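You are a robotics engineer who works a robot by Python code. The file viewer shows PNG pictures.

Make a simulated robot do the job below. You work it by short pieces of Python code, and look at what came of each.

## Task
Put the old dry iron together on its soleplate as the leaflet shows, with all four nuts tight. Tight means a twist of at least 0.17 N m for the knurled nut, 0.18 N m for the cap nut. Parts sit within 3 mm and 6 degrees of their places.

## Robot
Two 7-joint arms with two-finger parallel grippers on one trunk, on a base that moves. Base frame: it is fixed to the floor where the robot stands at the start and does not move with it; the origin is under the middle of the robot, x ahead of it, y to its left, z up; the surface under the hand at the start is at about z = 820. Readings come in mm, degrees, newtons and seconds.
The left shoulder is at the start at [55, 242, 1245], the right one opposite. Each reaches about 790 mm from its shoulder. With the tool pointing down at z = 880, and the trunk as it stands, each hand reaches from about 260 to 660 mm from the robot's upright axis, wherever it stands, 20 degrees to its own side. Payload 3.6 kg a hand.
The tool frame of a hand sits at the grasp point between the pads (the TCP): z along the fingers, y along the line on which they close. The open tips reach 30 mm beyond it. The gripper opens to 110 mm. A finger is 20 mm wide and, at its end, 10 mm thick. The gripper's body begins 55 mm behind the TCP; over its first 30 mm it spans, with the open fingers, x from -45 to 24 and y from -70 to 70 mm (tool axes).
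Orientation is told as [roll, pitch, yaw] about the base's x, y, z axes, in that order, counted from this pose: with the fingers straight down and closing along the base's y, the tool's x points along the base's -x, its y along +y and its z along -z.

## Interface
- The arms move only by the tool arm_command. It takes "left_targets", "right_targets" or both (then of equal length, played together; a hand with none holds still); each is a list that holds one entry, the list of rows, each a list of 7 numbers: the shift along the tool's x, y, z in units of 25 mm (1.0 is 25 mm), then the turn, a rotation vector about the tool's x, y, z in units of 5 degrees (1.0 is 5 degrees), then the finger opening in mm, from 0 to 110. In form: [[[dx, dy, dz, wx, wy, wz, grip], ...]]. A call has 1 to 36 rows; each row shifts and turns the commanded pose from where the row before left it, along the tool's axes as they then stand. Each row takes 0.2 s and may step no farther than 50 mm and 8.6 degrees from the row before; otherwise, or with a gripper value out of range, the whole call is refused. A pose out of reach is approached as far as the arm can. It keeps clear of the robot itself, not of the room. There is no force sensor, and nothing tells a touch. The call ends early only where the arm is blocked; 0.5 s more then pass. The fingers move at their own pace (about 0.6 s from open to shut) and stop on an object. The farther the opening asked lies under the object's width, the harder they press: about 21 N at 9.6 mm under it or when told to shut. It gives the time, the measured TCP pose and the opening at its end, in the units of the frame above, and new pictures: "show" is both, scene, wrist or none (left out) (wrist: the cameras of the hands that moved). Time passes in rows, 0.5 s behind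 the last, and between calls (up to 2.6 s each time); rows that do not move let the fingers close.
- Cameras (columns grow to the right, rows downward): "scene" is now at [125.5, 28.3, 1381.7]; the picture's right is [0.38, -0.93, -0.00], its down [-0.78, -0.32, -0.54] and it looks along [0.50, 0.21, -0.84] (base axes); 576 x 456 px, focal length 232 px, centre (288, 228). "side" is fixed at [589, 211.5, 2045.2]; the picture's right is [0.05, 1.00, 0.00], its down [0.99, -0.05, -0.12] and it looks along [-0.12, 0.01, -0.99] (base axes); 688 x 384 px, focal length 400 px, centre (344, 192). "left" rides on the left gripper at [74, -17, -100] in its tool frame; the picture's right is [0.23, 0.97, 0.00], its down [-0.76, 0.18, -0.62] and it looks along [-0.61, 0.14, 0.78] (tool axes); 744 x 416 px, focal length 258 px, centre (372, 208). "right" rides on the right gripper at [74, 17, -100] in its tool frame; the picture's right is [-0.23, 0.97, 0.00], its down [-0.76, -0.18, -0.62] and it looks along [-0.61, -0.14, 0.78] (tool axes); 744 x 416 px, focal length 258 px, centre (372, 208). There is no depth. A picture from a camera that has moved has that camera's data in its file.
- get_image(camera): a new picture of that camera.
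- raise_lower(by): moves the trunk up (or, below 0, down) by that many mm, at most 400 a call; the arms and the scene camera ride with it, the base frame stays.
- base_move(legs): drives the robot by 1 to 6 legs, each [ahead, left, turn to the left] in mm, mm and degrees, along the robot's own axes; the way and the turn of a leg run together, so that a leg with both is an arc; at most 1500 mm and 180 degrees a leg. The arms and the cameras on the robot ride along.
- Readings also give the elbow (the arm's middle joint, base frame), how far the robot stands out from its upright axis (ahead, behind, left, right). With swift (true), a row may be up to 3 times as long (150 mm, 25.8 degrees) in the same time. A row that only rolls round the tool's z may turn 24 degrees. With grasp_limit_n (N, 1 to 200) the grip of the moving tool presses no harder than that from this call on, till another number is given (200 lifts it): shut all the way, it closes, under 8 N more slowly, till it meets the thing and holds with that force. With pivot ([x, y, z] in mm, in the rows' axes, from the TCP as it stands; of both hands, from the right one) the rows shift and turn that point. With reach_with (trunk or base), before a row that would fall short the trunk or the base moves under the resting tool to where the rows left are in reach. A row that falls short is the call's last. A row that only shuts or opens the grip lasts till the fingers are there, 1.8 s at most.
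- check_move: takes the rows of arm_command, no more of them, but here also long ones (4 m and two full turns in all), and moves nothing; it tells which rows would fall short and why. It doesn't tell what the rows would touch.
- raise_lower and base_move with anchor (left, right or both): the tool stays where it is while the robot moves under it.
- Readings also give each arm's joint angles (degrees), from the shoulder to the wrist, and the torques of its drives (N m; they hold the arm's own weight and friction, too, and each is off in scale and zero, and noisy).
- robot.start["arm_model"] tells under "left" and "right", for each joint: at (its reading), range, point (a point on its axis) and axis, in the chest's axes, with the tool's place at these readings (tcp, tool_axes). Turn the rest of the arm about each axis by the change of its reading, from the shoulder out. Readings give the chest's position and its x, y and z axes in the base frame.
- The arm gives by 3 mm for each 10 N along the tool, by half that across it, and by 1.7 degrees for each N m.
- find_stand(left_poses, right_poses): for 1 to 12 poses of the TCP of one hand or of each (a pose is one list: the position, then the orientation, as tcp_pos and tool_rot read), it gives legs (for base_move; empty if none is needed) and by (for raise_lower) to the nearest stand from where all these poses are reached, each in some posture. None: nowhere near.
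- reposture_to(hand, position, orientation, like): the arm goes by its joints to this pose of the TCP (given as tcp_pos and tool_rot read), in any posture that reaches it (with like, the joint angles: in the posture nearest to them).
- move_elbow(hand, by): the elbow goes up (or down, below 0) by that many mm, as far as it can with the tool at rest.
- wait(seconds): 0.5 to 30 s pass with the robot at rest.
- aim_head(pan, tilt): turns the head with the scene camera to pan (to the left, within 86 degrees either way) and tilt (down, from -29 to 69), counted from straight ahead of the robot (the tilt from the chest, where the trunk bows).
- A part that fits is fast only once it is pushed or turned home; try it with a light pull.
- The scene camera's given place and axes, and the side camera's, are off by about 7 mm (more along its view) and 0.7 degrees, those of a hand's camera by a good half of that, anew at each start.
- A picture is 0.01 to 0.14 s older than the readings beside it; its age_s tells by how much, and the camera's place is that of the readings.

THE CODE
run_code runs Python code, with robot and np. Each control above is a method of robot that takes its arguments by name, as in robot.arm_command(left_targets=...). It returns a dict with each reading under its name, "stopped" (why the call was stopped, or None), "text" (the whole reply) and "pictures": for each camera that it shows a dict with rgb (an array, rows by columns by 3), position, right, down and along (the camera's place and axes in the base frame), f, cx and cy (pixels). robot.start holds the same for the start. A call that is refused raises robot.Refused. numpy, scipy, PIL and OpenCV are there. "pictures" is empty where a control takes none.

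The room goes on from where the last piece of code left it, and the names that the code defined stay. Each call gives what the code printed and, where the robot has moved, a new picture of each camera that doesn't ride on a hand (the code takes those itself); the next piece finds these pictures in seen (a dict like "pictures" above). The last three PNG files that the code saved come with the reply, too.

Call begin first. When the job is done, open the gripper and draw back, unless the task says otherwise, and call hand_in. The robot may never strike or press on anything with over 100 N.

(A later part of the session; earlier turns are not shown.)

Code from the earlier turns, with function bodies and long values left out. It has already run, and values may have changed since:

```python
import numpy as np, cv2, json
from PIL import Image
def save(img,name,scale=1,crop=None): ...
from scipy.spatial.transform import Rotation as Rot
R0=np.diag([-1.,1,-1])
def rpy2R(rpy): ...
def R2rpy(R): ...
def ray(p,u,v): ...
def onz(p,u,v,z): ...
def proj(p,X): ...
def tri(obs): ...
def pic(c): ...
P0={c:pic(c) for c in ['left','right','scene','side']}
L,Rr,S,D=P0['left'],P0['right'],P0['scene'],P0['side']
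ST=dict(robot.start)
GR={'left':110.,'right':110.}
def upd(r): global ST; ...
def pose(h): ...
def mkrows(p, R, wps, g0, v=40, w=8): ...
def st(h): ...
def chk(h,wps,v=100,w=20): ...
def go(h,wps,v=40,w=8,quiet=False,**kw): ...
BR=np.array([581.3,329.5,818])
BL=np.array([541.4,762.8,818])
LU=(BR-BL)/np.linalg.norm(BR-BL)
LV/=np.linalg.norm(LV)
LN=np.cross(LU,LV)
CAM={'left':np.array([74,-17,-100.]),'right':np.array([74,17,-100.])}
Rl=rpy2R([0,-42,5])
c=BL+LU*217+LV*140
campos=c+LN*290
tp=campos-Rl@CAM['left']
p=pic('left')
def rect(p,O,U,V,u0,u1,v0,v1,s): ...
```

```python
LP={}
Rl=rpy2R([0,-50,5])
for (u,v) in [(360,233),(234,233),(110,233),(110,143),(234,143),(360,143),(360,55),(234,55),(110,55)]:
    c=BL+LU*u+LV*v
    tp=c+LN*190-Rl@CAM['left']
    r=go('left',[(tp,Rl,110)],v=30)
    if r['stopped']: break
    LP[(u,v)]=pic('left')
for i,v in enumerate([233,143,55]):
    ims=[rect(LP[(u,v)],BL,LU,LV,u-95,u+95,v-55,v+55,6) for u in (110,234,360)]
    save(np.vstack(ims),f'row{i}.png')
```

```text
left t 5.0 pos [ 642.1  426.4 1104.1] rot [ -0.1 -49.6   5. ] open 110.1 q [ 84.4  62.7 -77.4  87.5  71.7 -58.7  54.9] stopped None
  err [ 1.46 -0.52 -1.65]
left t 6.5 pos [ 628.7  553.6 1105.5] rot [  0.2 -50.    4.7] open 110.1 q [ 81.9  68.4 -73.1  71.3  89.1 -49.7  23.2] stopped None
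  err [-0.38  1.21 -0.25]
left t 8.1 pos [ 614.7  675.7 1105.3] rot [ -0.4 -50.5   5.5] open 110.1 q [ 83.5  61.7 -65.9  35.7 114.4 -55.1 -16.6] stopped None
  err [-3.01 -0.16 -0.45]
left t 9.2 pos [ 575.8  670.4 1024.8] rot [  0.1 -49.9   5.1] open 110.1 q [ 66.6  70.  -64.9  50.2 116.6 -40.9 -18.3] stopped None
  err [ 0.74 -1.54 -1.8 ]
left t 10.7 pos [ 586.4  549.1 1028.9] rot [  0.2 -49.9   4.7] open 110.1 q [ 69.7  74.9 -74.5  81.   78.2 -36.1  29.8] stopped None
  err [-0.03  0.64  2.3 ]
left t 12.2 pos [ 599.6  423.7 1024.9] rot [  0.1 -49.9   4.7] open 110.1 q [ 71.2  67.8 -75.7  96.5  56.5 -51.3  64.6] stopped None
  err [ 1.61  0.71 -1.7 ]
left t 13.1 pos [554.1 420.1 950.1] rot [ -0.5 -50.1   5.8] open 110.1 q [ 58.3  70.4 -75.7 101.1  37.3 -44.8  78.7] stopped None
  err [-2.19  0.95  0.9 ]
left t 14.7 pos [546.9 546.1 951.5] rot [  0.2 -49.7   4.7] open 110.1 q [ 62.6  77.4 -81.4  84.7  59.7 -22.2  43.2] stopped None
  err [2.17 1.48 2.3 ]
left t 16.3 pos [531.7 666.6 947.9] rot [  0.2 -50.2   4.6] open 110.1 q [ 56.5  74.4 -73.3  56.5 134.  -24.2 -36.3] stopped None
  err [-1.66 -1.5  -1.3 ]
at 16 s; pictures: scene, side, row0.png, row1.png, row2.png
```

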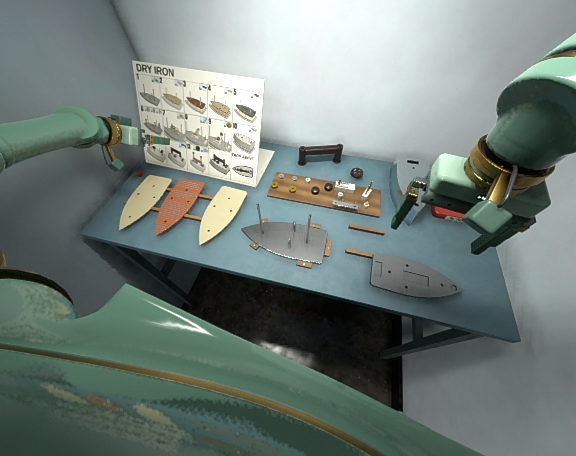

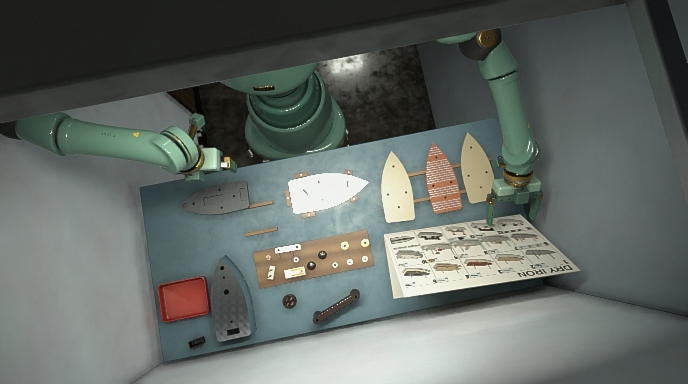

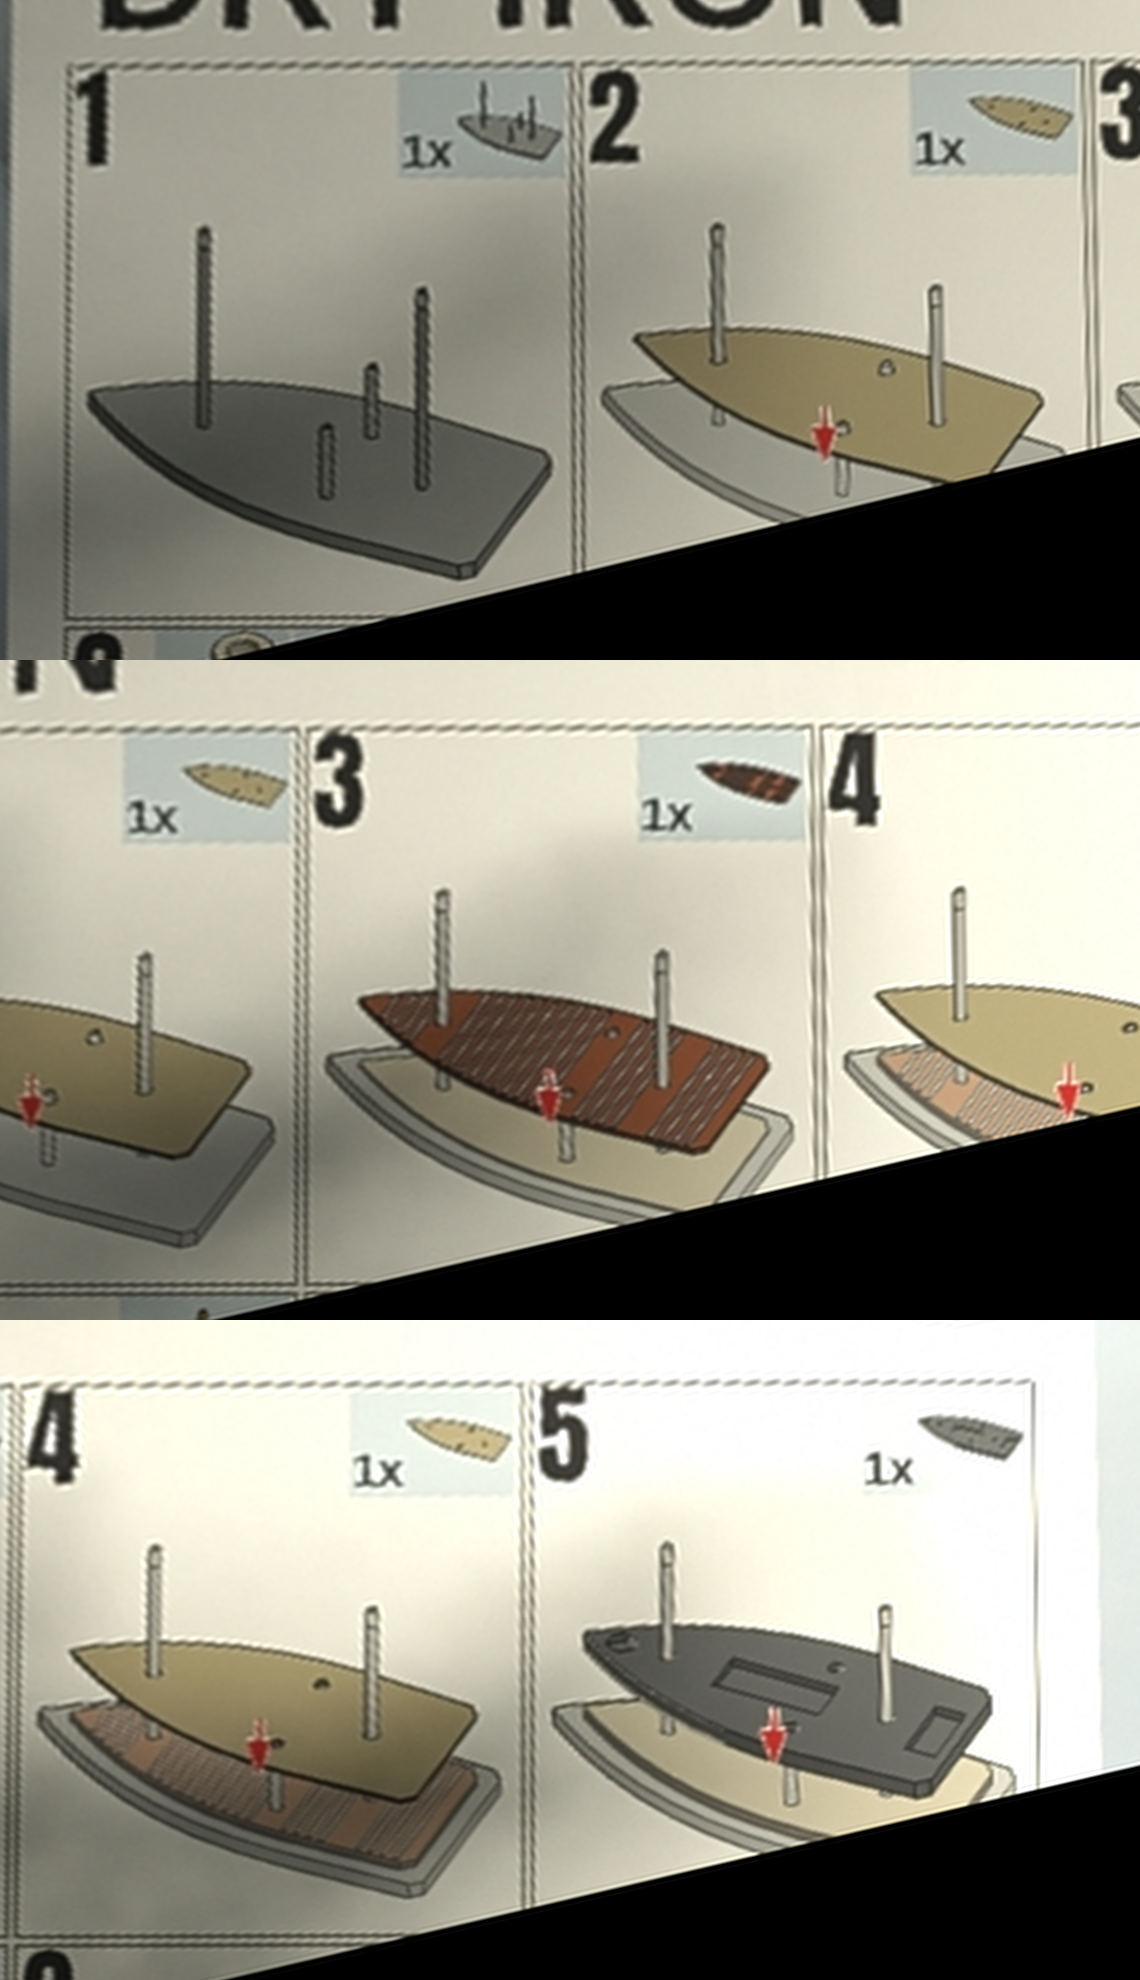

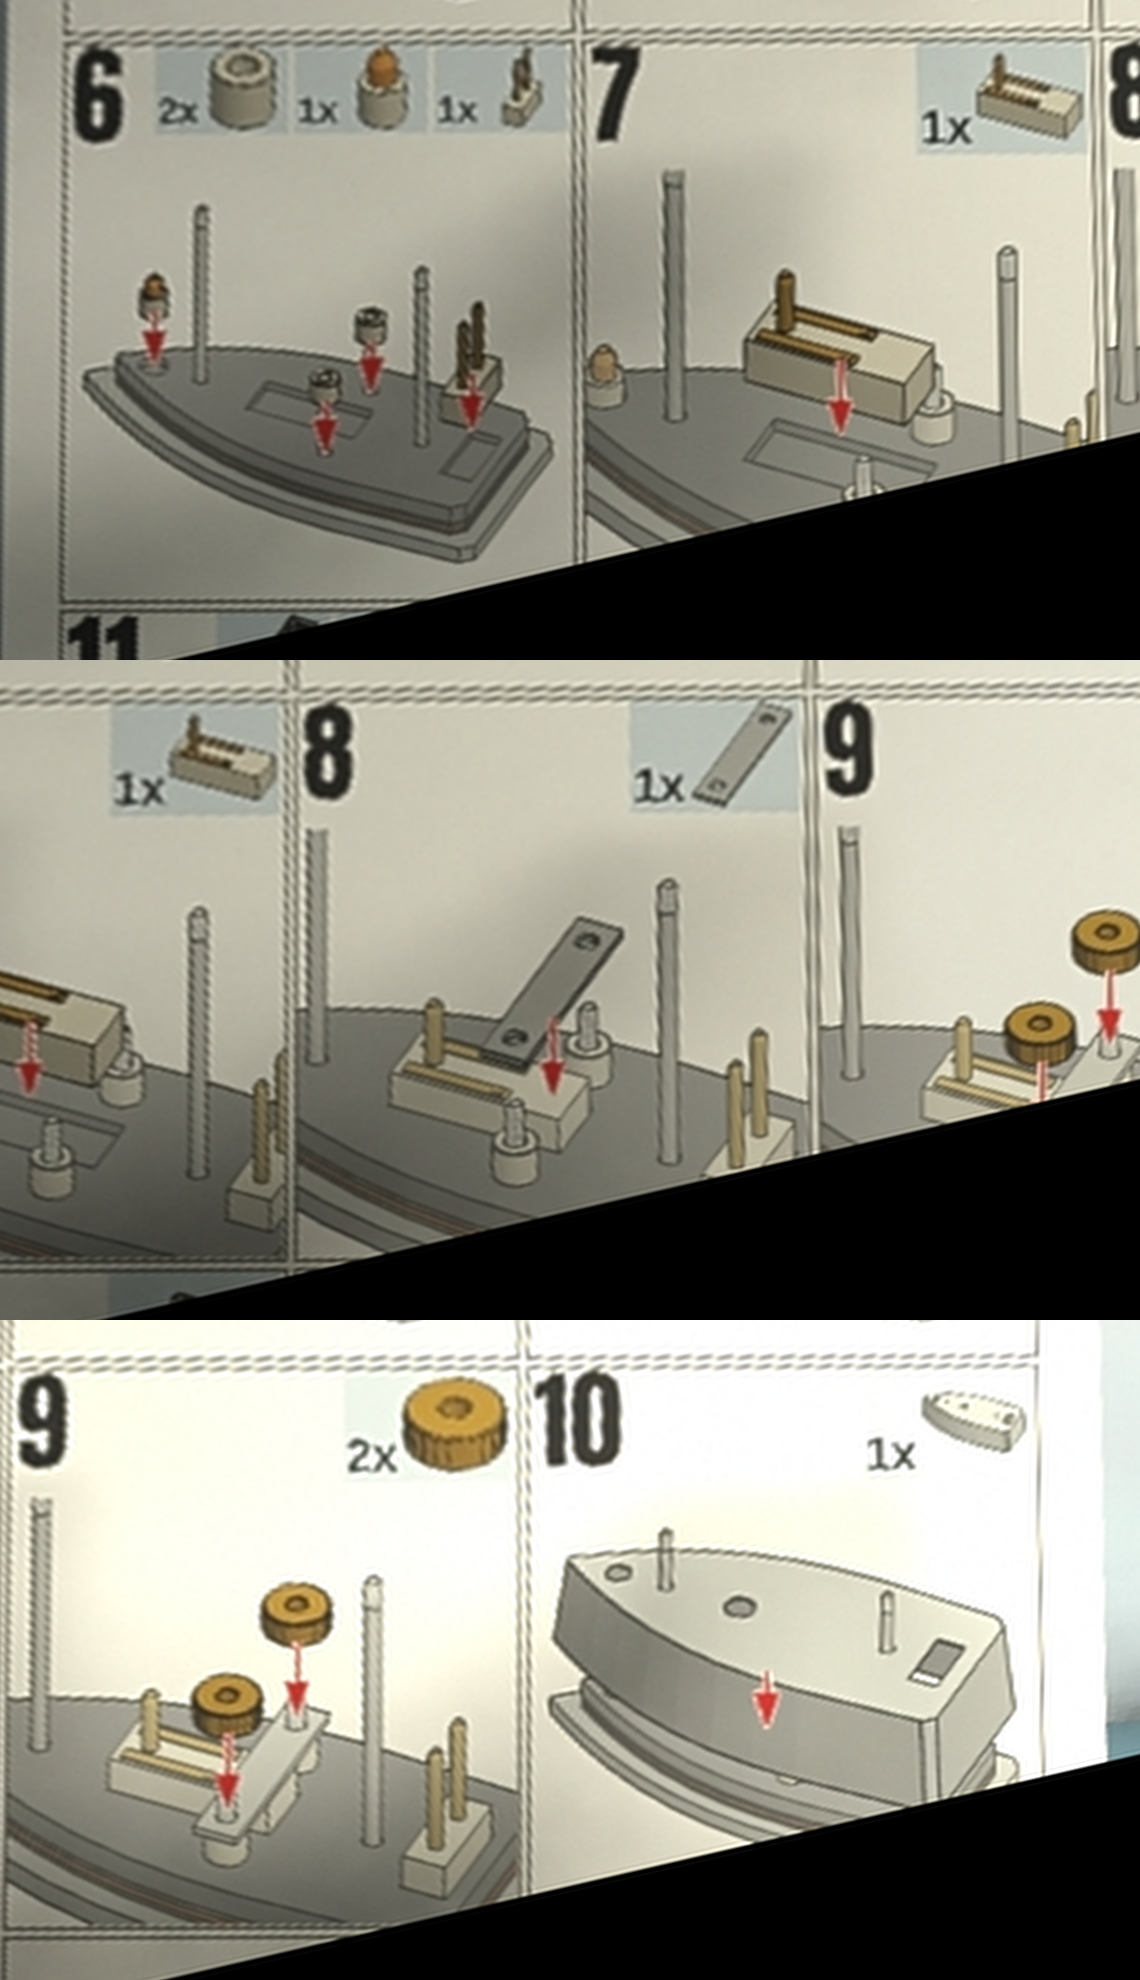

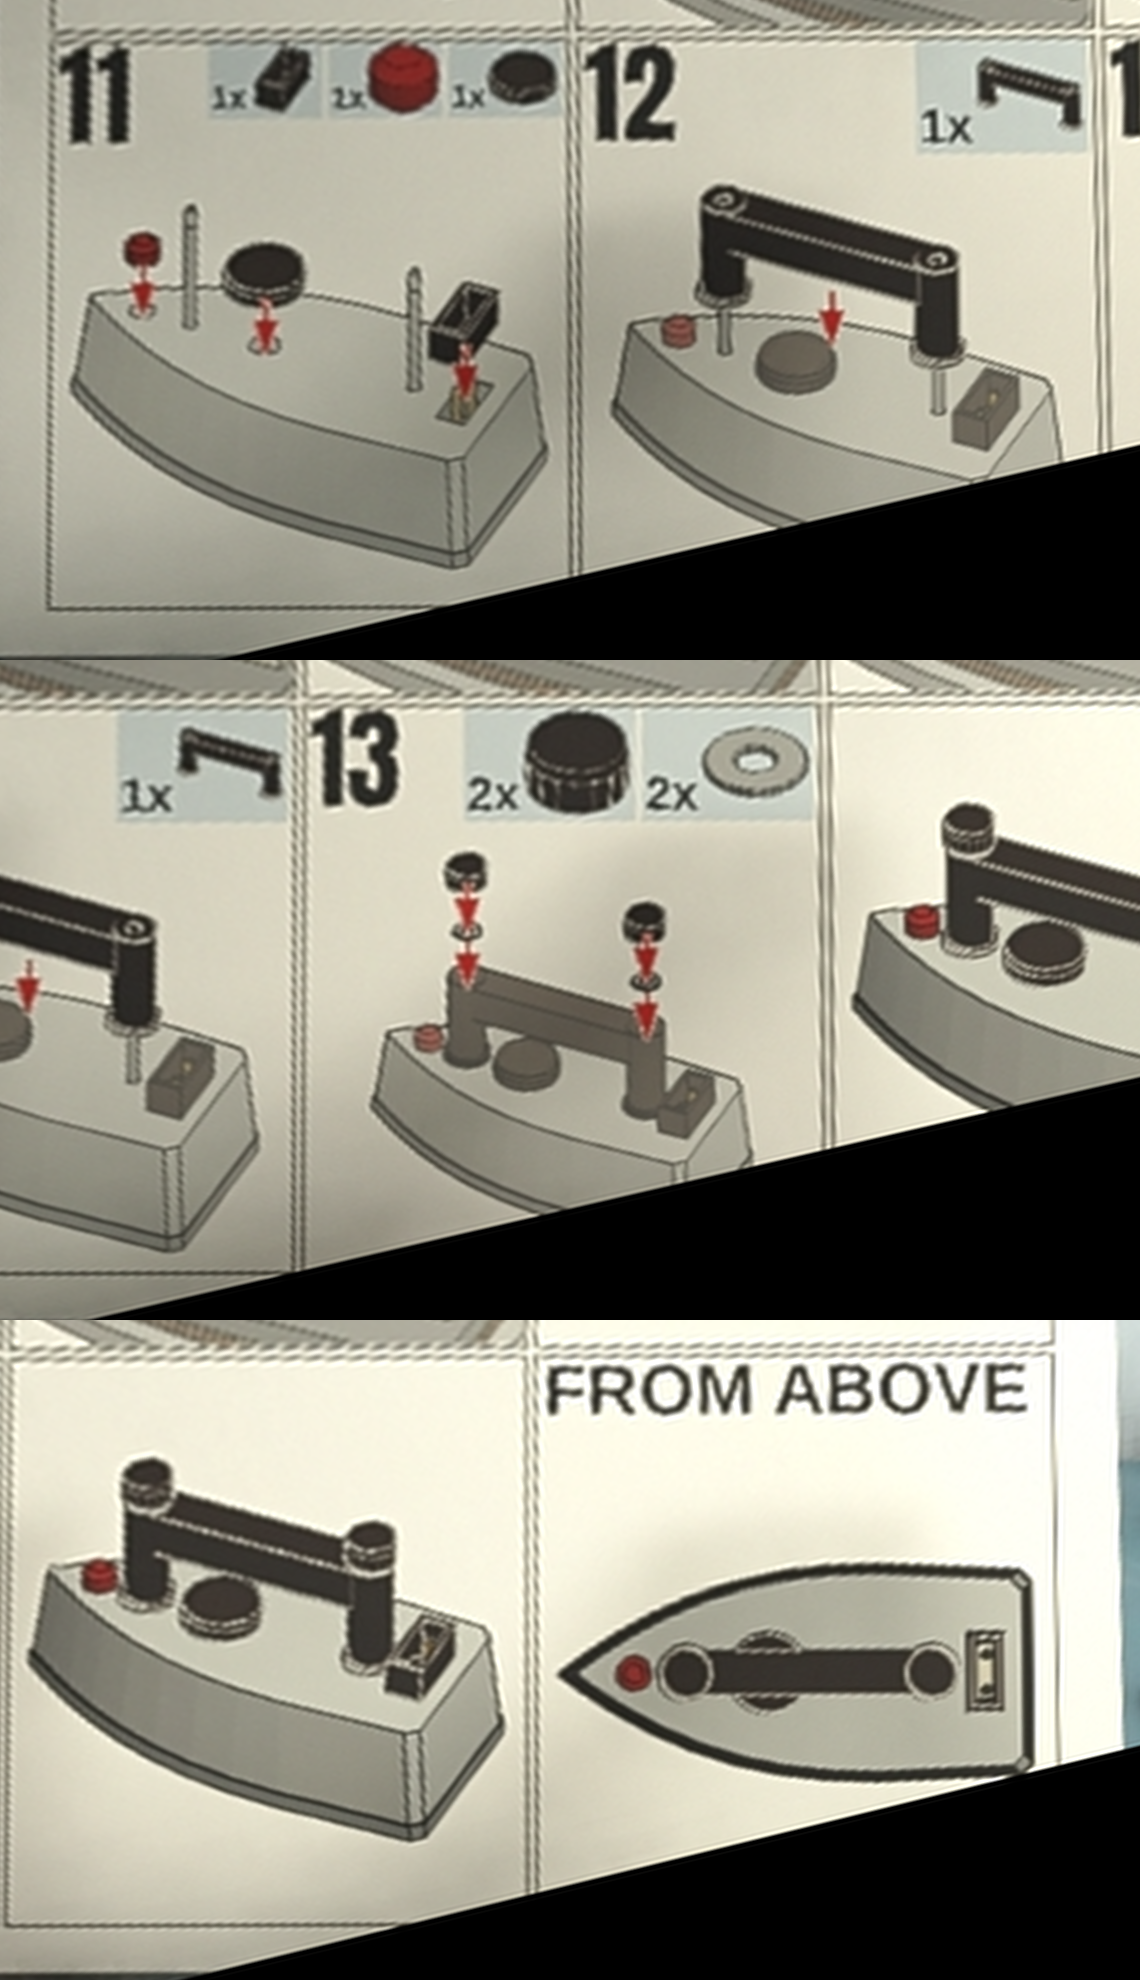

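```python
p,R=pose('left')
r=go('left',[(p+LN*80+[0,-50,40],None,110),([430,520,1060],rpy2R([0,0,0]),110)],v=30)
def camrel(h,p=None):
    p=p or pic(h)
    t,R=pose(h)
    return R.T@(p['position']-t), R.T@p['along'], R.T@p['right']
print(r['text'])
print(camrel('left'))
for i in range(2):
    r=upd(robot.wait(seconds=0.5)); st('left'); print(camrel('left'))
for i in range(3):
    r=upd(robot.arm_command(left_targets=[[[0,0,0,0,0,0,110]]])); st('left'); print(camrel('left'))
for i in range(6):
    r=upd(robot.arm_command(left_targets=[[[0,0.4*(-1)**i,0,0,0,0,110]]])); st('left'); print(camrel('left'))
```

```text
left t 19.0 pos [ 429.1  519.7 1060.3] rot [ 0.1 -0.2  0.5] open 110.1 q [  77.4   78.8  -67.6   90.3  124.8 -115.6   49.6] stopped None
  err [-0.9 -0.3  0.3]
t: 19.0
left_tcp_pos: [429.1, 519.7, 1060.3]
left_tool_rot: [0.1, -0.2, 0.5]
left_opening: 110.1
left_joint angles: [77.4, 78.8, -67.6, 90.3, 124.8, -115.6, 49.6]
left_joint torques: [11.04, 3.44, 6.0, 0.45, 0.05, -0.12, -0.08]
left_elbow: [141.5, 544.2, 1228.2]
right_tcp_pos: [393.4, -118.5, 1093.6]
right_tool_rot: [0.0, 0.0, 0.0]
right_opening: 110.3
right_joint angles: [111.4, 34.9, -100.8, 117.4, -109.7, 99.5, -130.0]
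right_joint torques: [14.07, 0.67, 7.72, -1.42, 0.01, 0.01, -0.1]
right_elbow: [318.7, -396.4, 1314.7]
left joints allow a turn about the tool's z of: [250.0, -120.0]
trunk travel left (down, up): [-360.0, 403.0]
robot x, y, heading: [0.2, -1.4, 0.3]
stands out: [489.0, 270.0, 609.0, 461.0]
chest position: [36.5, 1.5, 1248.5]
chest axes: [[0.9951, 0.0001, -0.0988], [-0.0001, 1.0, -0.0001], [0.0988, 0.0001, 0.9951]]
head pan, tilt: [22.2, 57.0]
(array([ 70.83, -19.71, -98.48]), array([-0.61,  0.14,  0.78]), array([ 0.23,  0.97, -0.  ]))
left t 19.5 pos [ 429.1  519.5 1060.4] rot [ 0.1 -0.2  0.5] open 110.1 q [  77.4   78.7  -67.6   90.1  124.9 -115.8   49.6] stopped None
(array([ 70.73, -19.51, -98.58]), array([-0.61,  0.14,  0.78]), array([ 0.23,  0.97, -0.  ]))
left t 20.0 pos [ 429.1  519.5 1060.4] rot [ 0.1 -0.2  0.5] open 110.1 q [  77.4   78.7  -67.6   90.1  124.9 -115.8   49.6] stopped None
(array([ 70.73, -19.51, -98.58]), array([-0.61,  0.14,  0.78]), array([ 0.23,  0.97, -0.  ]))
left t 20.3 pos [ 429.1  519.5 1060.4] rot [ 0.1 -0.2  0.5] open 110.1 q [  77.4   78.7  -67.6   90.1  124.9 -115.8   49.6] stopped None
(array([ 70.73, -19.51, -98.48]), array([-0.61,  0.14,  0.78]), array([ 0.23,  0.97, -0.  ]))
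left t 20.6 pos [ 429.1  519.5 1060.4] rot [ 0.1 -0.2  0.5] open 110.1 q [  77.4   78.7  -67.6   90.1  124.9 -115.8   49.6] stopped None
(array([ 70.73, -19.51, -98.58]), array([-0.61,  0.14,  0.78]), array([ 0.23,  0.97, -0.  ]))
left t 20.9 pos [ 429.1  519.6 1060.4] rot [ 0.1 -0.2  0.5] open 110.1 q [  77.4   78.7  -67.6   90.1  124.9 -115.8   49.6] stopped None
(array([ 70.73, -19.51, -98.58]), array([-0.61,  0.14,  0.78]), array([ 0.23,  0.97, -0.  ]))
left t 21.7 pos [ 430.5  527.5 1059.6] rot [ 0.1 -0.1  0.5] open 110.1 q [  77.2   78.8  -67.3   88.4  124.8 -115.7   47.7] stopped None
(array([  71.78,  -17.3 , -100.86]), array([-0.61,  0.14,  0.78]), array([0.23, 0.97, 0.  ]))
left t 22.2 pos [ 433.3  517.7 1060. ] rot [ 0.1 -0.1  0.4] open 110.1 q [  77.3   78.5  -67.4   90.   124.8 -115.8   49.7] stopped None
(array([ 74.16, -18.01, -97.96]), array([-0.61,  0.14,  0.78]), array([ 0.23,  0.97, -0.  ]))
left t 22.9 pos [ 431.8  528.8 1059.3] rot [ 0.  -0.1  0.5] open 110.1 q [  77.1   78.7  -67.1   88.1  124.7 -115.8   47.6] stopped None
(array([ 72.7 , -19.26, -99.63]), array([-0.61,  0.14,  0.78]), array([ 0.23,  0.97, -0.  ]))
left t 23.5 pos [ 430.8  519.6 1060.9] rot [ 0.1 -0.2  0.4] open 110.1 q [  77.2   78.6  -67.2   89.9  124.9 -116.    49.6] stopped None
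(array([ 72.69, -18.52, -99.59]), array([-0.61,  0.14,  0.78]), array([ 0.23,  0.97, -0.  ]))
left t 24.3 pos [ 431.9  530.2 1059.3] rot [ 0.1 -0.2  0.5] open 110.1 q [  76.9   78.7  -66.9   88.   124.7 -115.9   47.5] stopped None
(array([ 73.42, -17.88, -98.99]), array([-0.61,  0.14,  0.78]), array([0.23, 0.97, 0.  ]))
left t 24.9 pos [ 432.2  518.8 1059.4] rot [ 0.1 -0.2  0.4] open 110.1 q [  77.1   78.4  -67.1   89.8  124.9 -116.2   49.7] stopped None
(array([  72.58,  -19.02, -100.99]), array([-0.61,  0.14,  0.78]), array([ 0.23,  0.97, -0.  ]))
at 25 s; pictures: scene, side
```

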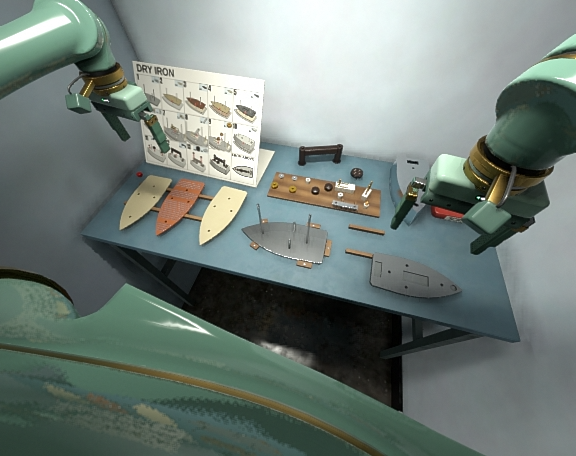

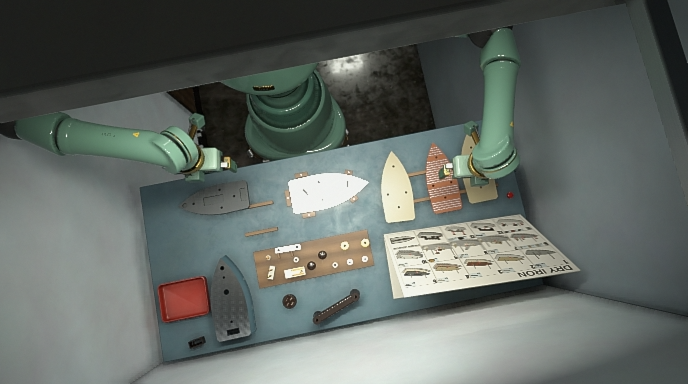

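```python
CMD={'left':[np.array([431.6,519.2,1060.0]),rpy2R([0.1,-0.15,0.45])],'right':[np.array([393.3,-118.6,1093.5]),rpy2R([0,0,0])]}
LOG=[]
def rerr(Ra,Rb): return np.degrees(Rot.from_matrix(Ra@Rb.T).as_rotvec())
def st(h):
    p,R=pose(h)
    print(f"{h} t{ST['t']} pos",p,'rot',np.array(ST[h+'_tool_rot']),'open',ST[h+'_opening'],'| err',p-CMD[h][0],rerr(R,CMD[h][1]),'| q',np.round(ST[h+'_joint angles']).astype(int), ST['stopped'] or '')
def chk(h,wps,v=100,w=20):
    p,R=CMD[h]; rows,*_=mkrows(p,R,wps,GR[h],v,w)
    r=robot.check_move(**{h+'_targets':[rows]}); print(r['text']); return r
class Stop(Exception): pass
def sendrows(h,rows,quiet=False,**kw):
    for i in range(0,len(rows),36):
        ch=rows[i:i+36]
        r=upd(robot.arm_command(**{h+'_targets':[ch]},**kw))
        p,R=CMD[h]
        for row in ch:
            p=p+R@np.array(row[:3])*25; R=R@Rot.from_rotvec(np.radians(np.array(row[3:6])*5)).as_matrix()
        CMD[h]=[p,R]; GR[h]=ch[-1][6]
        if r['stopped']:
            st(h); print(r['text']); CMD[h]=list(pose(h)); raise Stop(r['stopped'])
    LOG.append(dict(h=h,cp=CMD[h][0].copy(),cR=CMD[h][1].copy(),mp=pose(h)[0],mR=pose(h)[1],q=np.array(ST[h+'_joint angles']),tau=np.array(ST[h+'_joint torques']),chest=np.array(ST['chest position']),cax=np.array(ST['chest axes']),t=ST['t']))
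    if not quiet: st(h)
    return r
def go(h,wps,v=30,w=8,quiet=False,**kw):
    p,R=CMD[h]; rows,p1,R1,g=mkrows(p,R,wps,GR[h],v,w)
    return sendrows(h,rows,quiet,**kw)
PICS=[]
def snap(h,name=None):
    p=pic(h); p['h']=h; p['cp']=CMD[h][0].copy(); p['cR']=CMD[h][1].copy(); p['mp'],p['mR']=pose(h); p['q']=np.array(ST[h+'_joint angles']); p['open']=ST[h+'_opening']; p['id']=len(PICS); p['name']=name
    PICS.append(p); return p
def Rd(yaw,pitch=0,roll=0): return rpy2R([roll,pitch,yaw])
for tp,yaw in [([430,620,960],0),([420,500,960],0),([430,390,960],0),([400,250,1010],0),([420,150,1010],0),([560,230,960],0),([570,100,960],0)]:
    cur=CMD['left'][0]
    zz=max(cur[2],tp[2])
    go('left',[([cur[0],cur[1],zz],None,110),([tp[0],tp[1],zz],Rd(yaw),110),(tp,None,110),(None,None,110)])
    p=snap('left'); print(p['id'],p['cR'].T@(p['position']-p['cp']))
def mont(ids,name,scale=1.4,cols=2,crop=(0,0,744,300)):
    ims=[np.array(Image.fromarray(PICS[i]['rgb']).crop(crop)) for i in ids]
    while len(ims)%cols: ims.append(ims[0]*0)
    save(np.vstack([np.hstack(ims[i:i+cols]) for i in range(0,len(ims),cols)]),name,scale)
mont([0,1,2],'a.png',2,1);mont([3,4],'b.png',2,1);mont([5,6],'c.png',2,1)
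```

```text
left t27.2 pos [429.1 619.1 960.3] rot [-0.1  0.5  0. ] open 110.1 | err [-0.9 -0.9  0.3] [-0.1  0.5  0. ] | q [ 64  74 -65  64 115 -98  18] 
0 [  72.6  -19.4 -102.1]
left t29.0 pos [420.4 498.6 959.6] rot [0.  0.5 0. ] open 110.1 | err [ 0.4 -1.4 -0.4] [-0.   0.5 -0. ] | q [ 65  78 -71  93 112 -95  43] 
1 [  71.   -19.9 -100.2]
left t30.5 pos [428.9 389.4 961.9] rot [0.  0.5 0. ] open 110.1 | err [-1.1 -0.6  1.9] [-0.   0.5 -0. ] | q [  68   70  -73  105  110 -101   65] 
2 [  72.8  -18.6 -101.3]
left t32.4 pos [ 399.1  248.8 1010.1] rot [-0.1  0.5  0. ] open 110.1 | err [-0.9 -1.2  0.1] [-0.1  0.5  0. ] | q [  79   58  -79  121  118 -112   99] 
3 [  70.8  -19.8 -101.6]
left t34.4 pos [ 420.   149.6 1011.5] rot [-0.1  0.5  0. ] open 110.1 | err [ 0.  -0.4  1.5] [-0.1  0.5  0. ] | q [  84   39  -84  113  118 -113  110] 
4 [  71.9  -18.6 -101. ]
left t37.1 pos [558.7 229.8 959.7] rot [-0.1  0.5 -0.1] open 110.1 | err [-1.3 -0.2 -0.3] [-0.1  0.5 -0.1] | q [  77   33  -75   75  109 -109   74] 
5 [  72.8  -19.9 -100.6]
left t38.9 pos [568.   99.6 961.4] rot [-0.1  0.5  0. ] open 110.1 | err [-2.  -0.4  1.4] [-0.1  0.5  0. ] | q [  79   15  -78   64  108 -109   83] 
6 [  75.   -18.3 -101.5]
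at 39 s; pictures: scene, side, a.png, b.png, c.png
```

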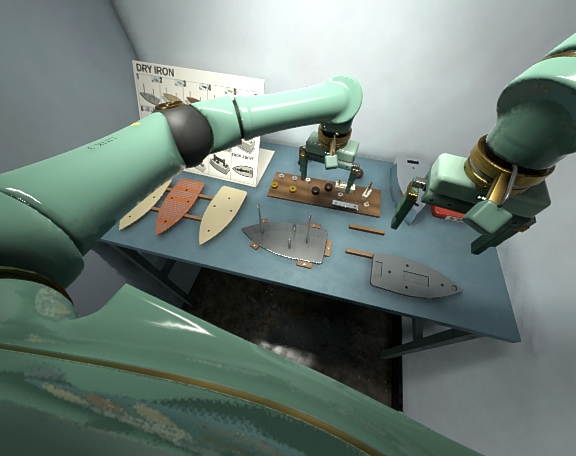

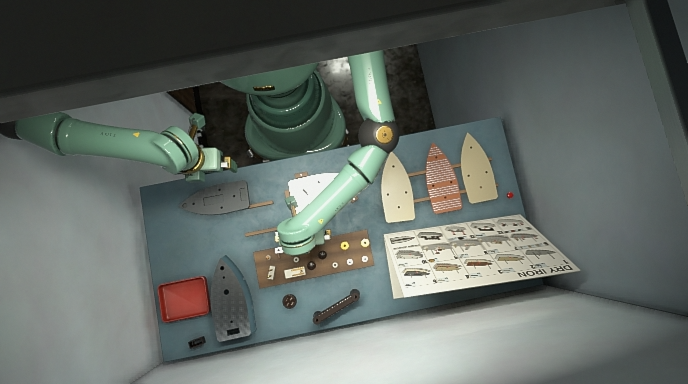

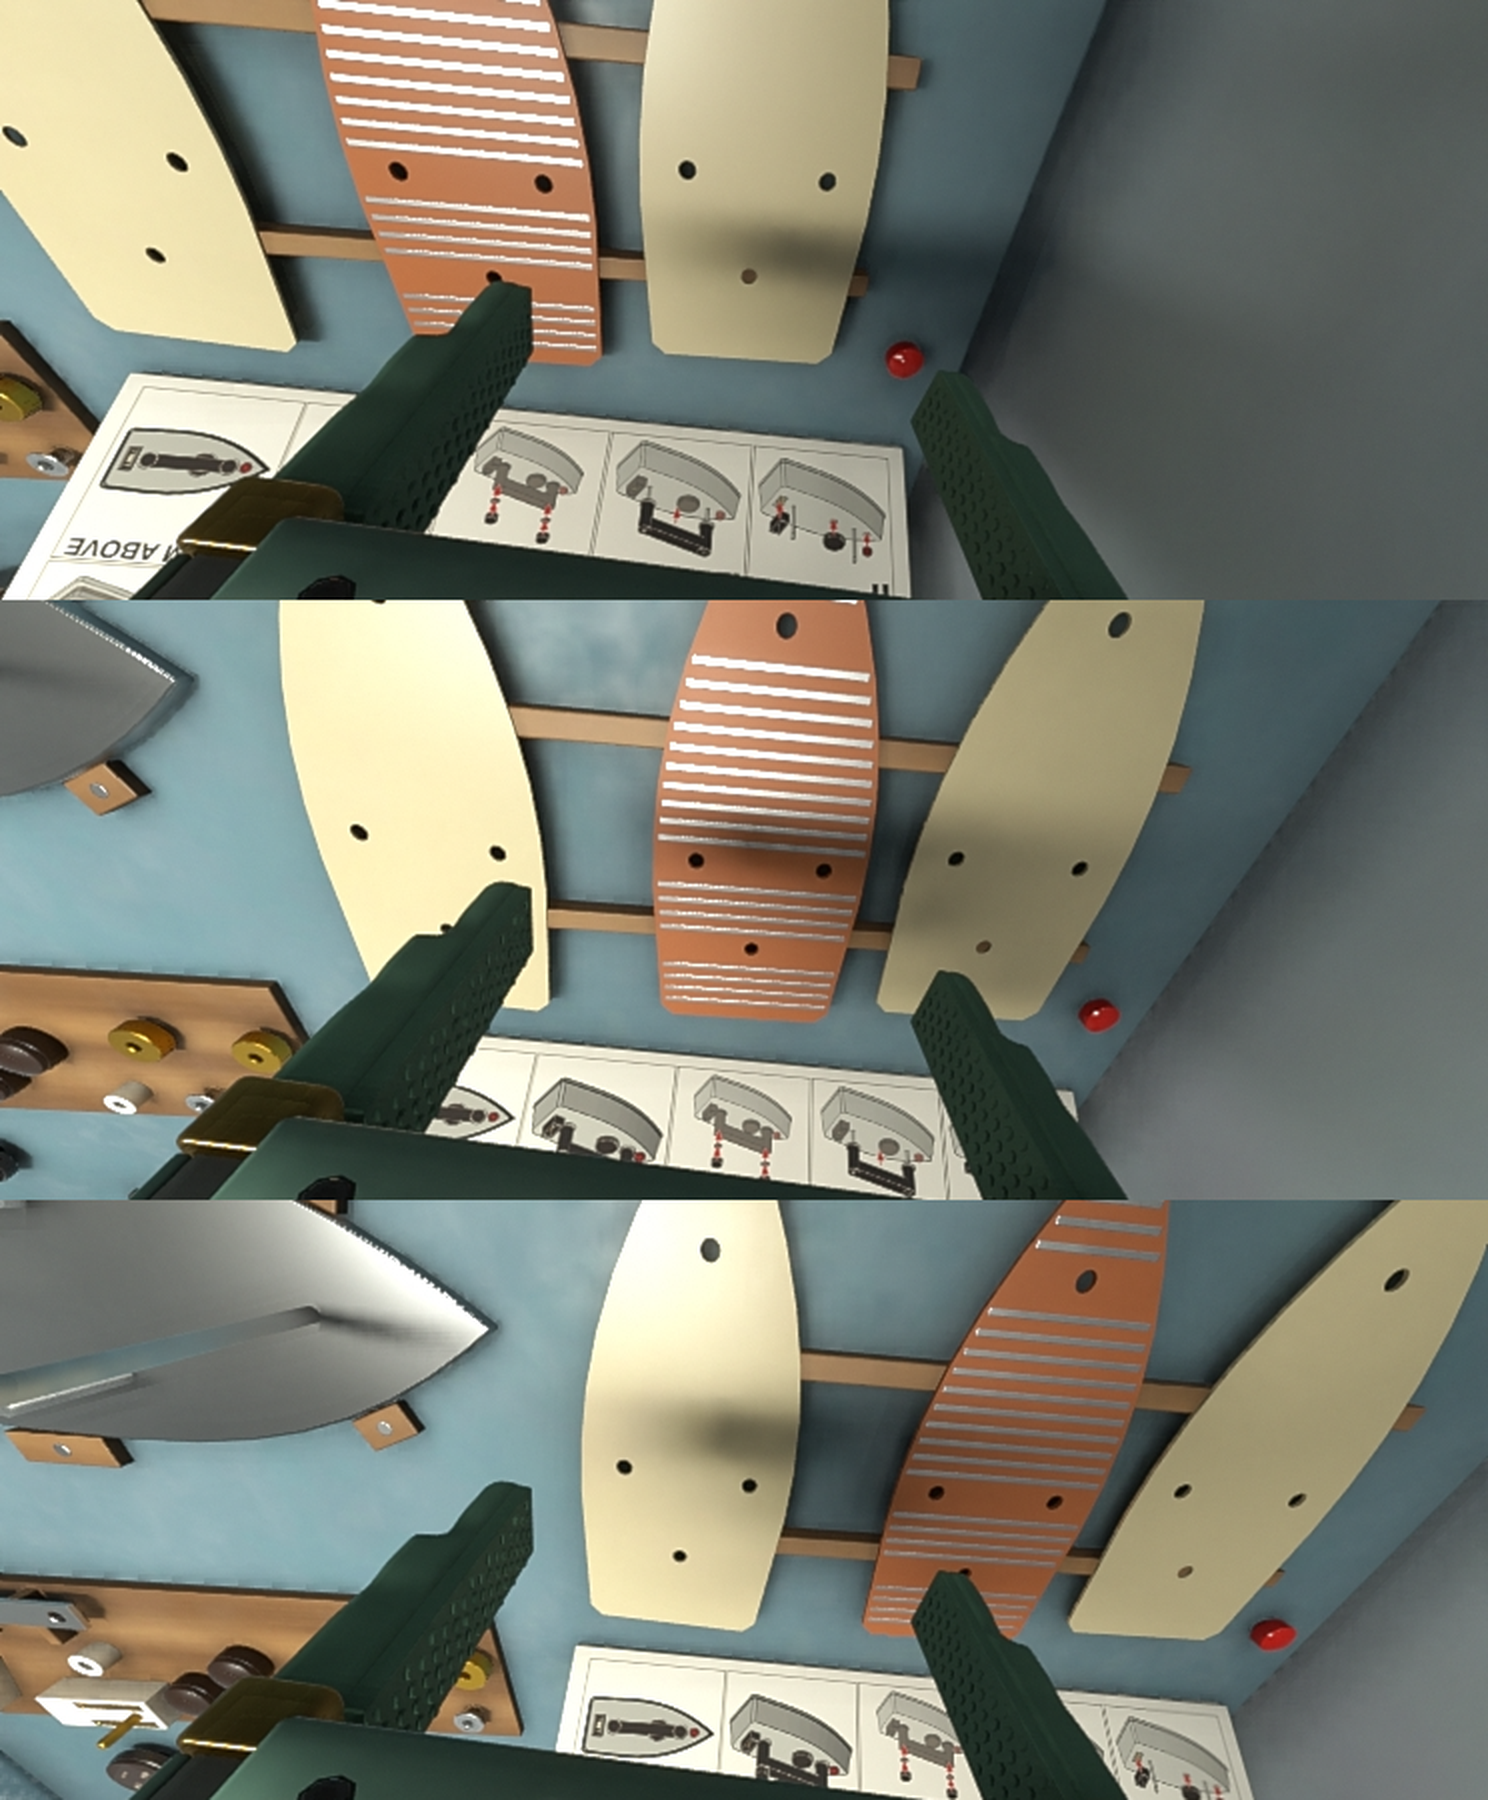

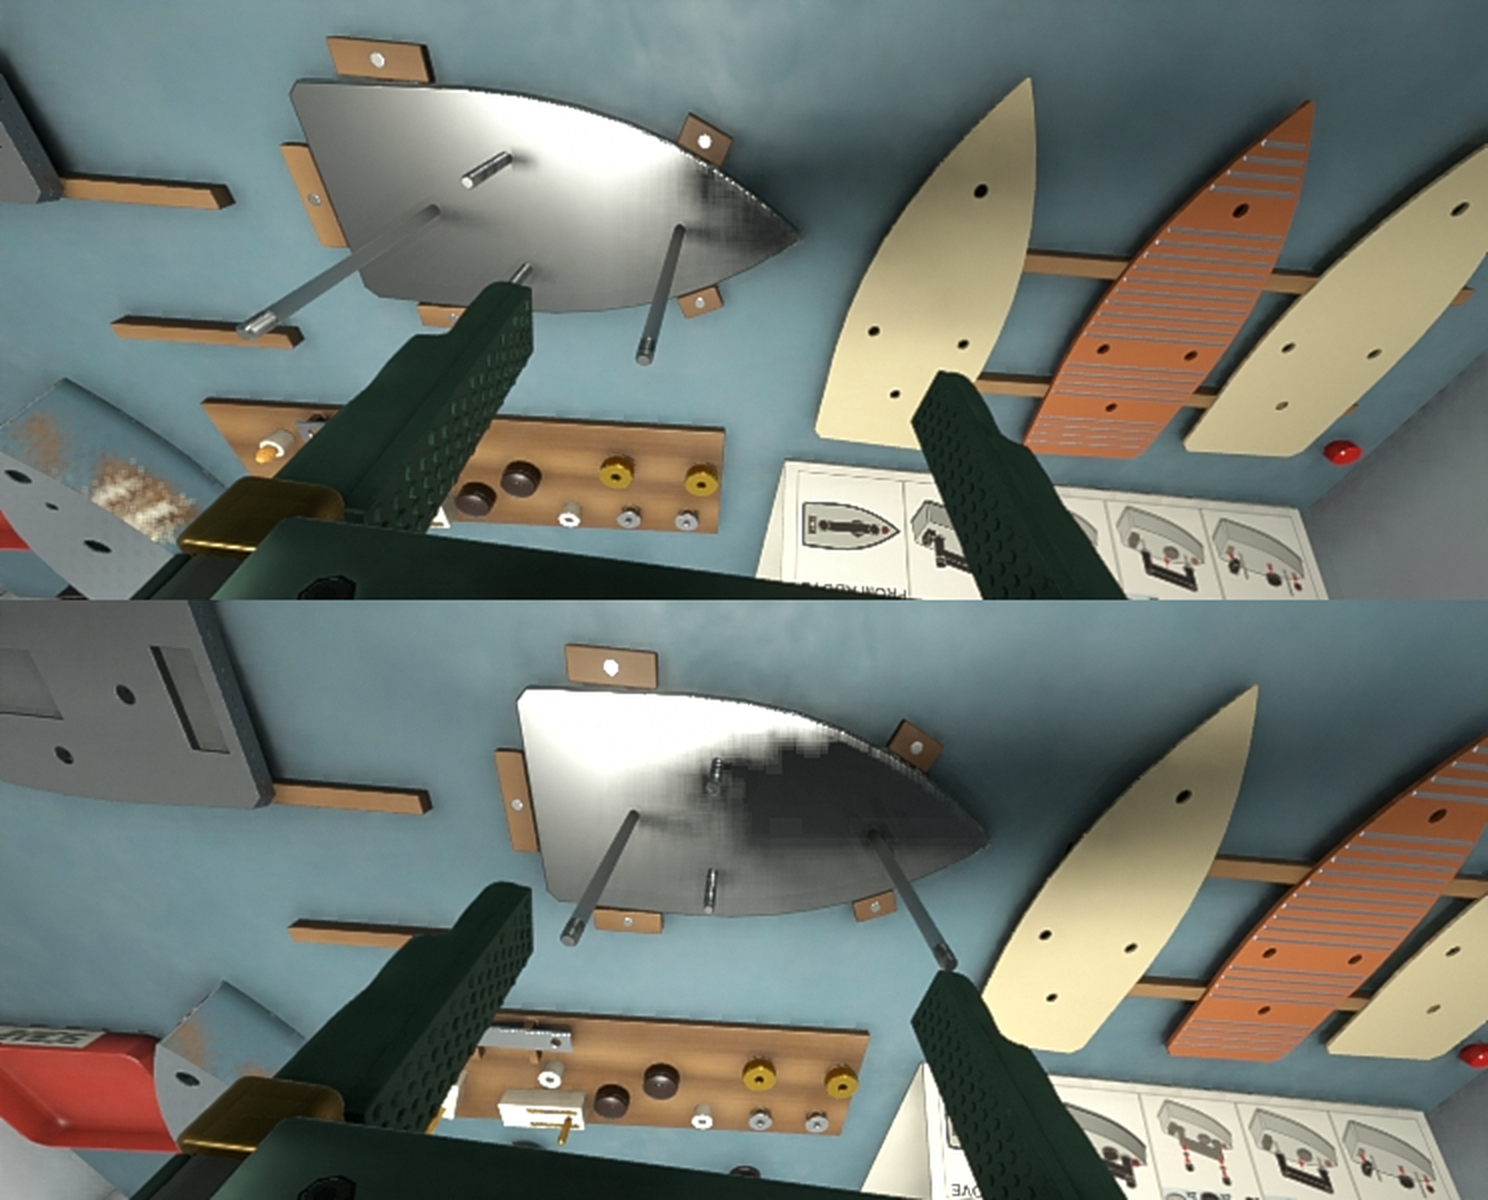

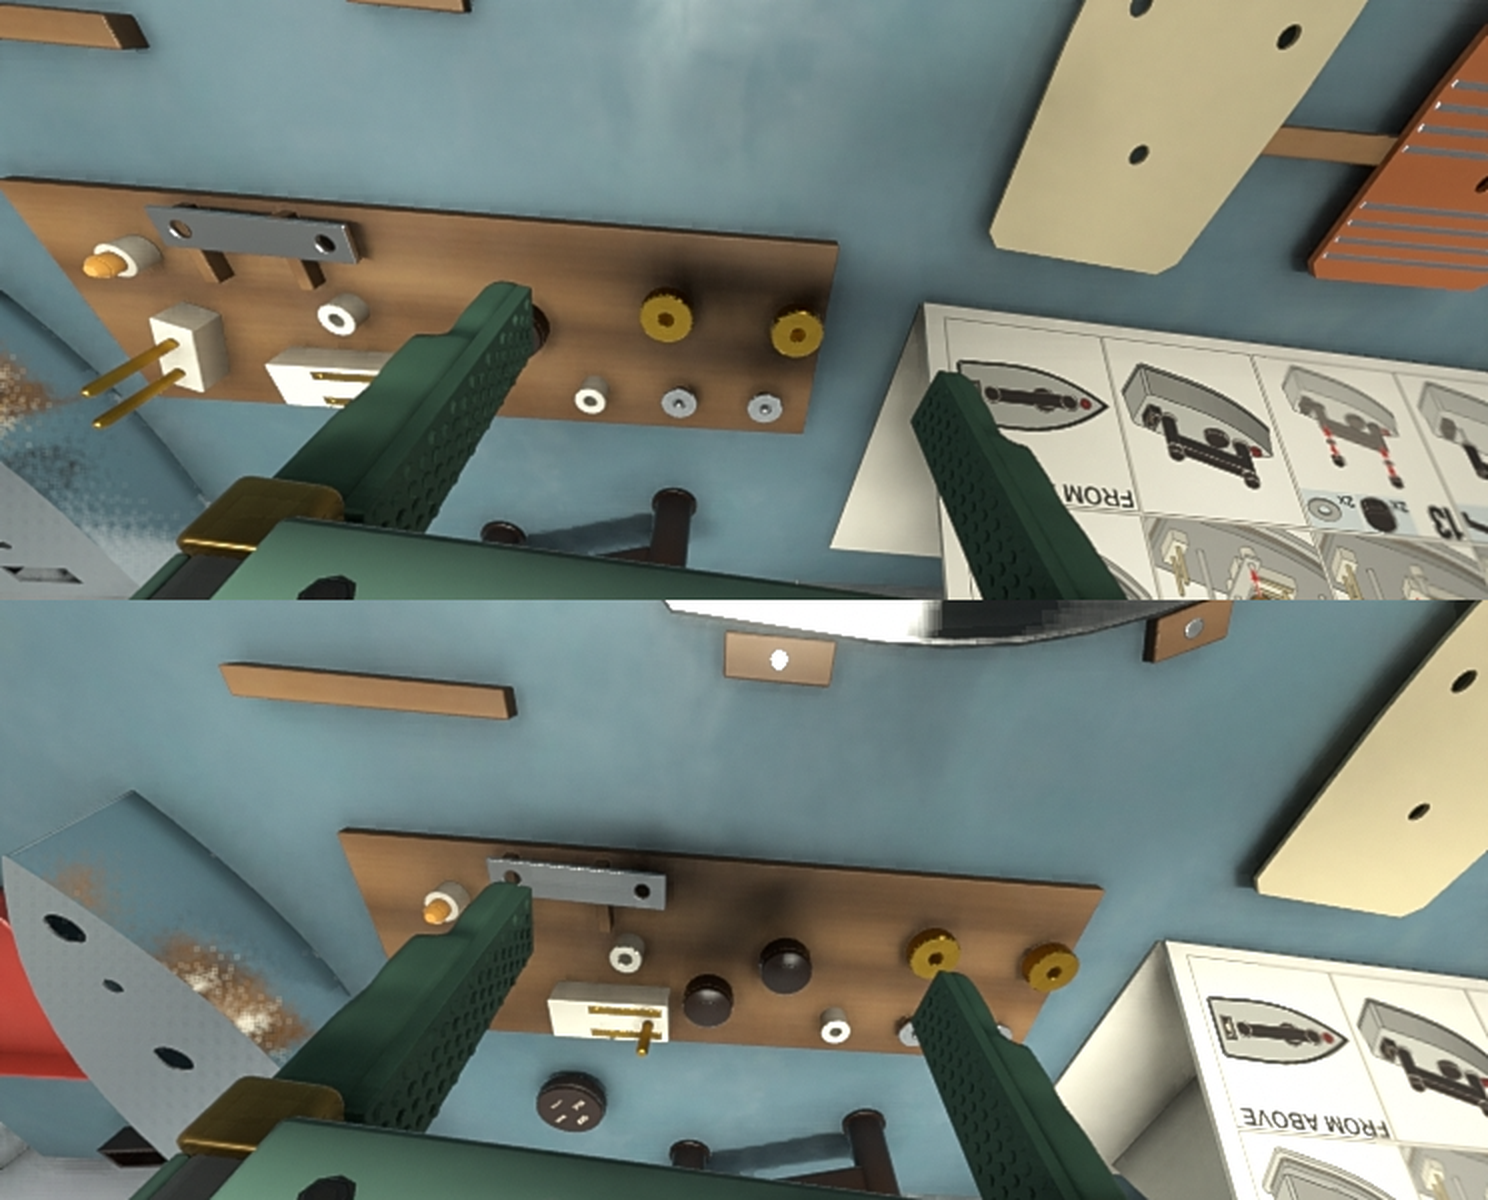

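```python
def resync(h,n=6):
    Ls=[l for l in LOG if l['h']==h][-n:]
    dp=np.mean([l['mp']-l['cp'] for l in Ls],0); dr=np.mean([rerr(l['mR'],l['cR']) for l in Ls],0)
    CMD[h]=[CMD[h][0]+dp,Rot.from_rotvec(np.radians(dr)).as_matrix()@CMD[h][1]]; print('resync',dp,dr)
resync('left',7)
go('left',[([570,100,1030],None,110),([430,300,1030],None,110)])
for tp,rot in [([430,330,1030],(0,0,30)),([430,300,1030],(0,0,-45)),([420,330,1025],(0,0,-90)),([420,450,960],(0,0,-90)),([420,330,1030],(0,25,-90)),([400,330,1030],(0,0,-135)),([380,350,1030],(0,0,-180)),([380,450,980],(0,0,-180)),([420,400,1030],(0,0,-90)),([450,330,1030],(0,25,0)),([450,400,1000],(20,20,0)),([450,300,1030],(-20,20,0)),([380,300,1030],(0,-10,0))]:
    cur=CMD['left'][0]
    zz=max(cur[2],tp[2])
    go('left',[([cur[0],cur[1],zz],None,110),([tp[0],tp[1],zz],rpy2R(rot),110),(tp,None,110),(None,None,110)])
    p=snap('left'); print(p['id'],p['cR'].T@(p['position']-p['cp']))
mont(list(range(7,20)),'a.png',0.8,3)
```

```text
resync [-0.83 -0.73  0.64] [-0.07  0.5  -0.01]
left t41.8 pos [ 425.8  302.  1029.7] rot [-0.2  0.4 -0.1] open 110.1 | err [-4.2  2.  -0.3] [-0.13 -0.1  -0.08] | q [  80   62  -75  114  122 -115   88] 
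left t43.2 pos [ 429.4  331.  1029.2] rot [-0.5  0.  29.8] open 110.1 | err [-0.6  1.  -0.8] [-0.43 -0.25 -0.2 ] | q [  82   66  -78  112  121 -111  111] 
7 [ 74.32 -16.33 -98.2 ]
left t45.9 pos [ 428.7  300.2 1029.3] rot [  0.1  -0.4 -45.4] open 110.1 | err [-1.3  0.2 -0.7] [-0.21 -0.35 -0.4 ] | q [  76   62  -70  114  121 -117   44] 
8 [ 74.18 -17.89 -98.4 ]
left t47.9 pos [ 418.4  329.4 1024.1] rot [  0.3  -0.1 -90.3] open 110.1 | err [-1.6 -0.6 -0.9] [-0.1 -0.3 -0.3] | q [  68   66  -63  115  121 -118   -5] 
9 [  72.9  -16.7 -100.1]
left t49.8 pos [418.4 448.6 959.7] rot [  0.2  -0.1 -90.2] open 110.1 | err [-1.6 -1.4 -0.3] [-0.1 -0.2 -0.2] | q [  55   75  -59  101  110 -100  -36] 
10 [ 73.2 -17.4 -98.7]
left t51.8 pos [ 419.1  329.2 1028.3] rot [  0.2  25.  -90.4] open 110.1 | err [-0.9 -0.8 -1.7] [-0.   -0.18 -0.48] | q [  82   56  -82  117  128 -146   26] 
11 [  72.48  -16.2  -101.48]
left t53.9 pos [ 398.   330.7 1029.2] rot [   0.2    0.3 -135. ] open 110.1 | err [-2.   0.7 -0.8] [ 0.07 -0.35 -0.  ] | q [  60   67  -52  119  123 -124  -44] 
12 [ 72.69 -15.41 -99.1 ]
left t55.8 pos [ 377.3  349.6 1029.4] rot [  0.2   0.2 179.6] open 110.1 | err [-2.7 -0.4 -0.6] [-0.2 -0.2 -0.4] | q [  50   71  -43  123  123 -123  -93] 
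13 [ 73.3 -15.4 -98.9]
left t57.8 pos [376.4 451.  980.7] rot [  0.2   0.2 179.7] open 110.1 | err [-3.6  1.   0.7] [-0.2 -0.2 -0.3] | q [  36   82  -39  110  112 -101 -124] 
14 [  72.4  -18.1 -101. ]
left t61.0 pos [ 418.3  399.8 1031.2] rot [  0.3  -0.4 -90.3] open 110.1 | err [-1.7 -0.2  1.2] [-0.4 -0.3 -0.3] | q [  58   72  -49  109  122 -120  -17] 
15 [  72.5  -18.6 -100.5]
left t64.1 pos [ 448.1  329.8 1029.2] rot [ 0.  24.7 -0.1] open 110.1 | err [-1.9 -0.2 -0.8] [-0.  -0.3 -0.1] | q [  90   51  -89   85  152 -136   87] 
16 [ 74.71 -17.   -98.45]
left t65.7 pos [ 445.8  400.3 1000. ] rot [20.  19.7  0.2] open 110.1 | err [-4.2  0.3 -0. ] [ 0.  -0.3  0.2] | q [  88   54  -92   90  133 -139   85] 
17 [ 74.81 -19.55 -99.2 ]
left t67.4 pos [ 446.   300.5 1030. ] rot [-20.3  19.6  -0.5] open 110.1 | err [-4.   0.5  0. ] [-0.28 -0.4  -0.4 ] | q [  82   57  -80   89  149 -116   74] 
18 [ 75.55 -16.41 -99.19]
left t69.3 pos [ 378.1  299.1 1030.4] rot [ -0.3 -10.6  -0.3] open 110.1 | err [-1.9 -0.9  0.4] [-0.3  -0.6  -0.35] | q [  79   73  -78  133  107 -102   91] 
19 [ 75.72 -17.4  -98.65]
at 69 s; pictures: scene, side, a.png
```

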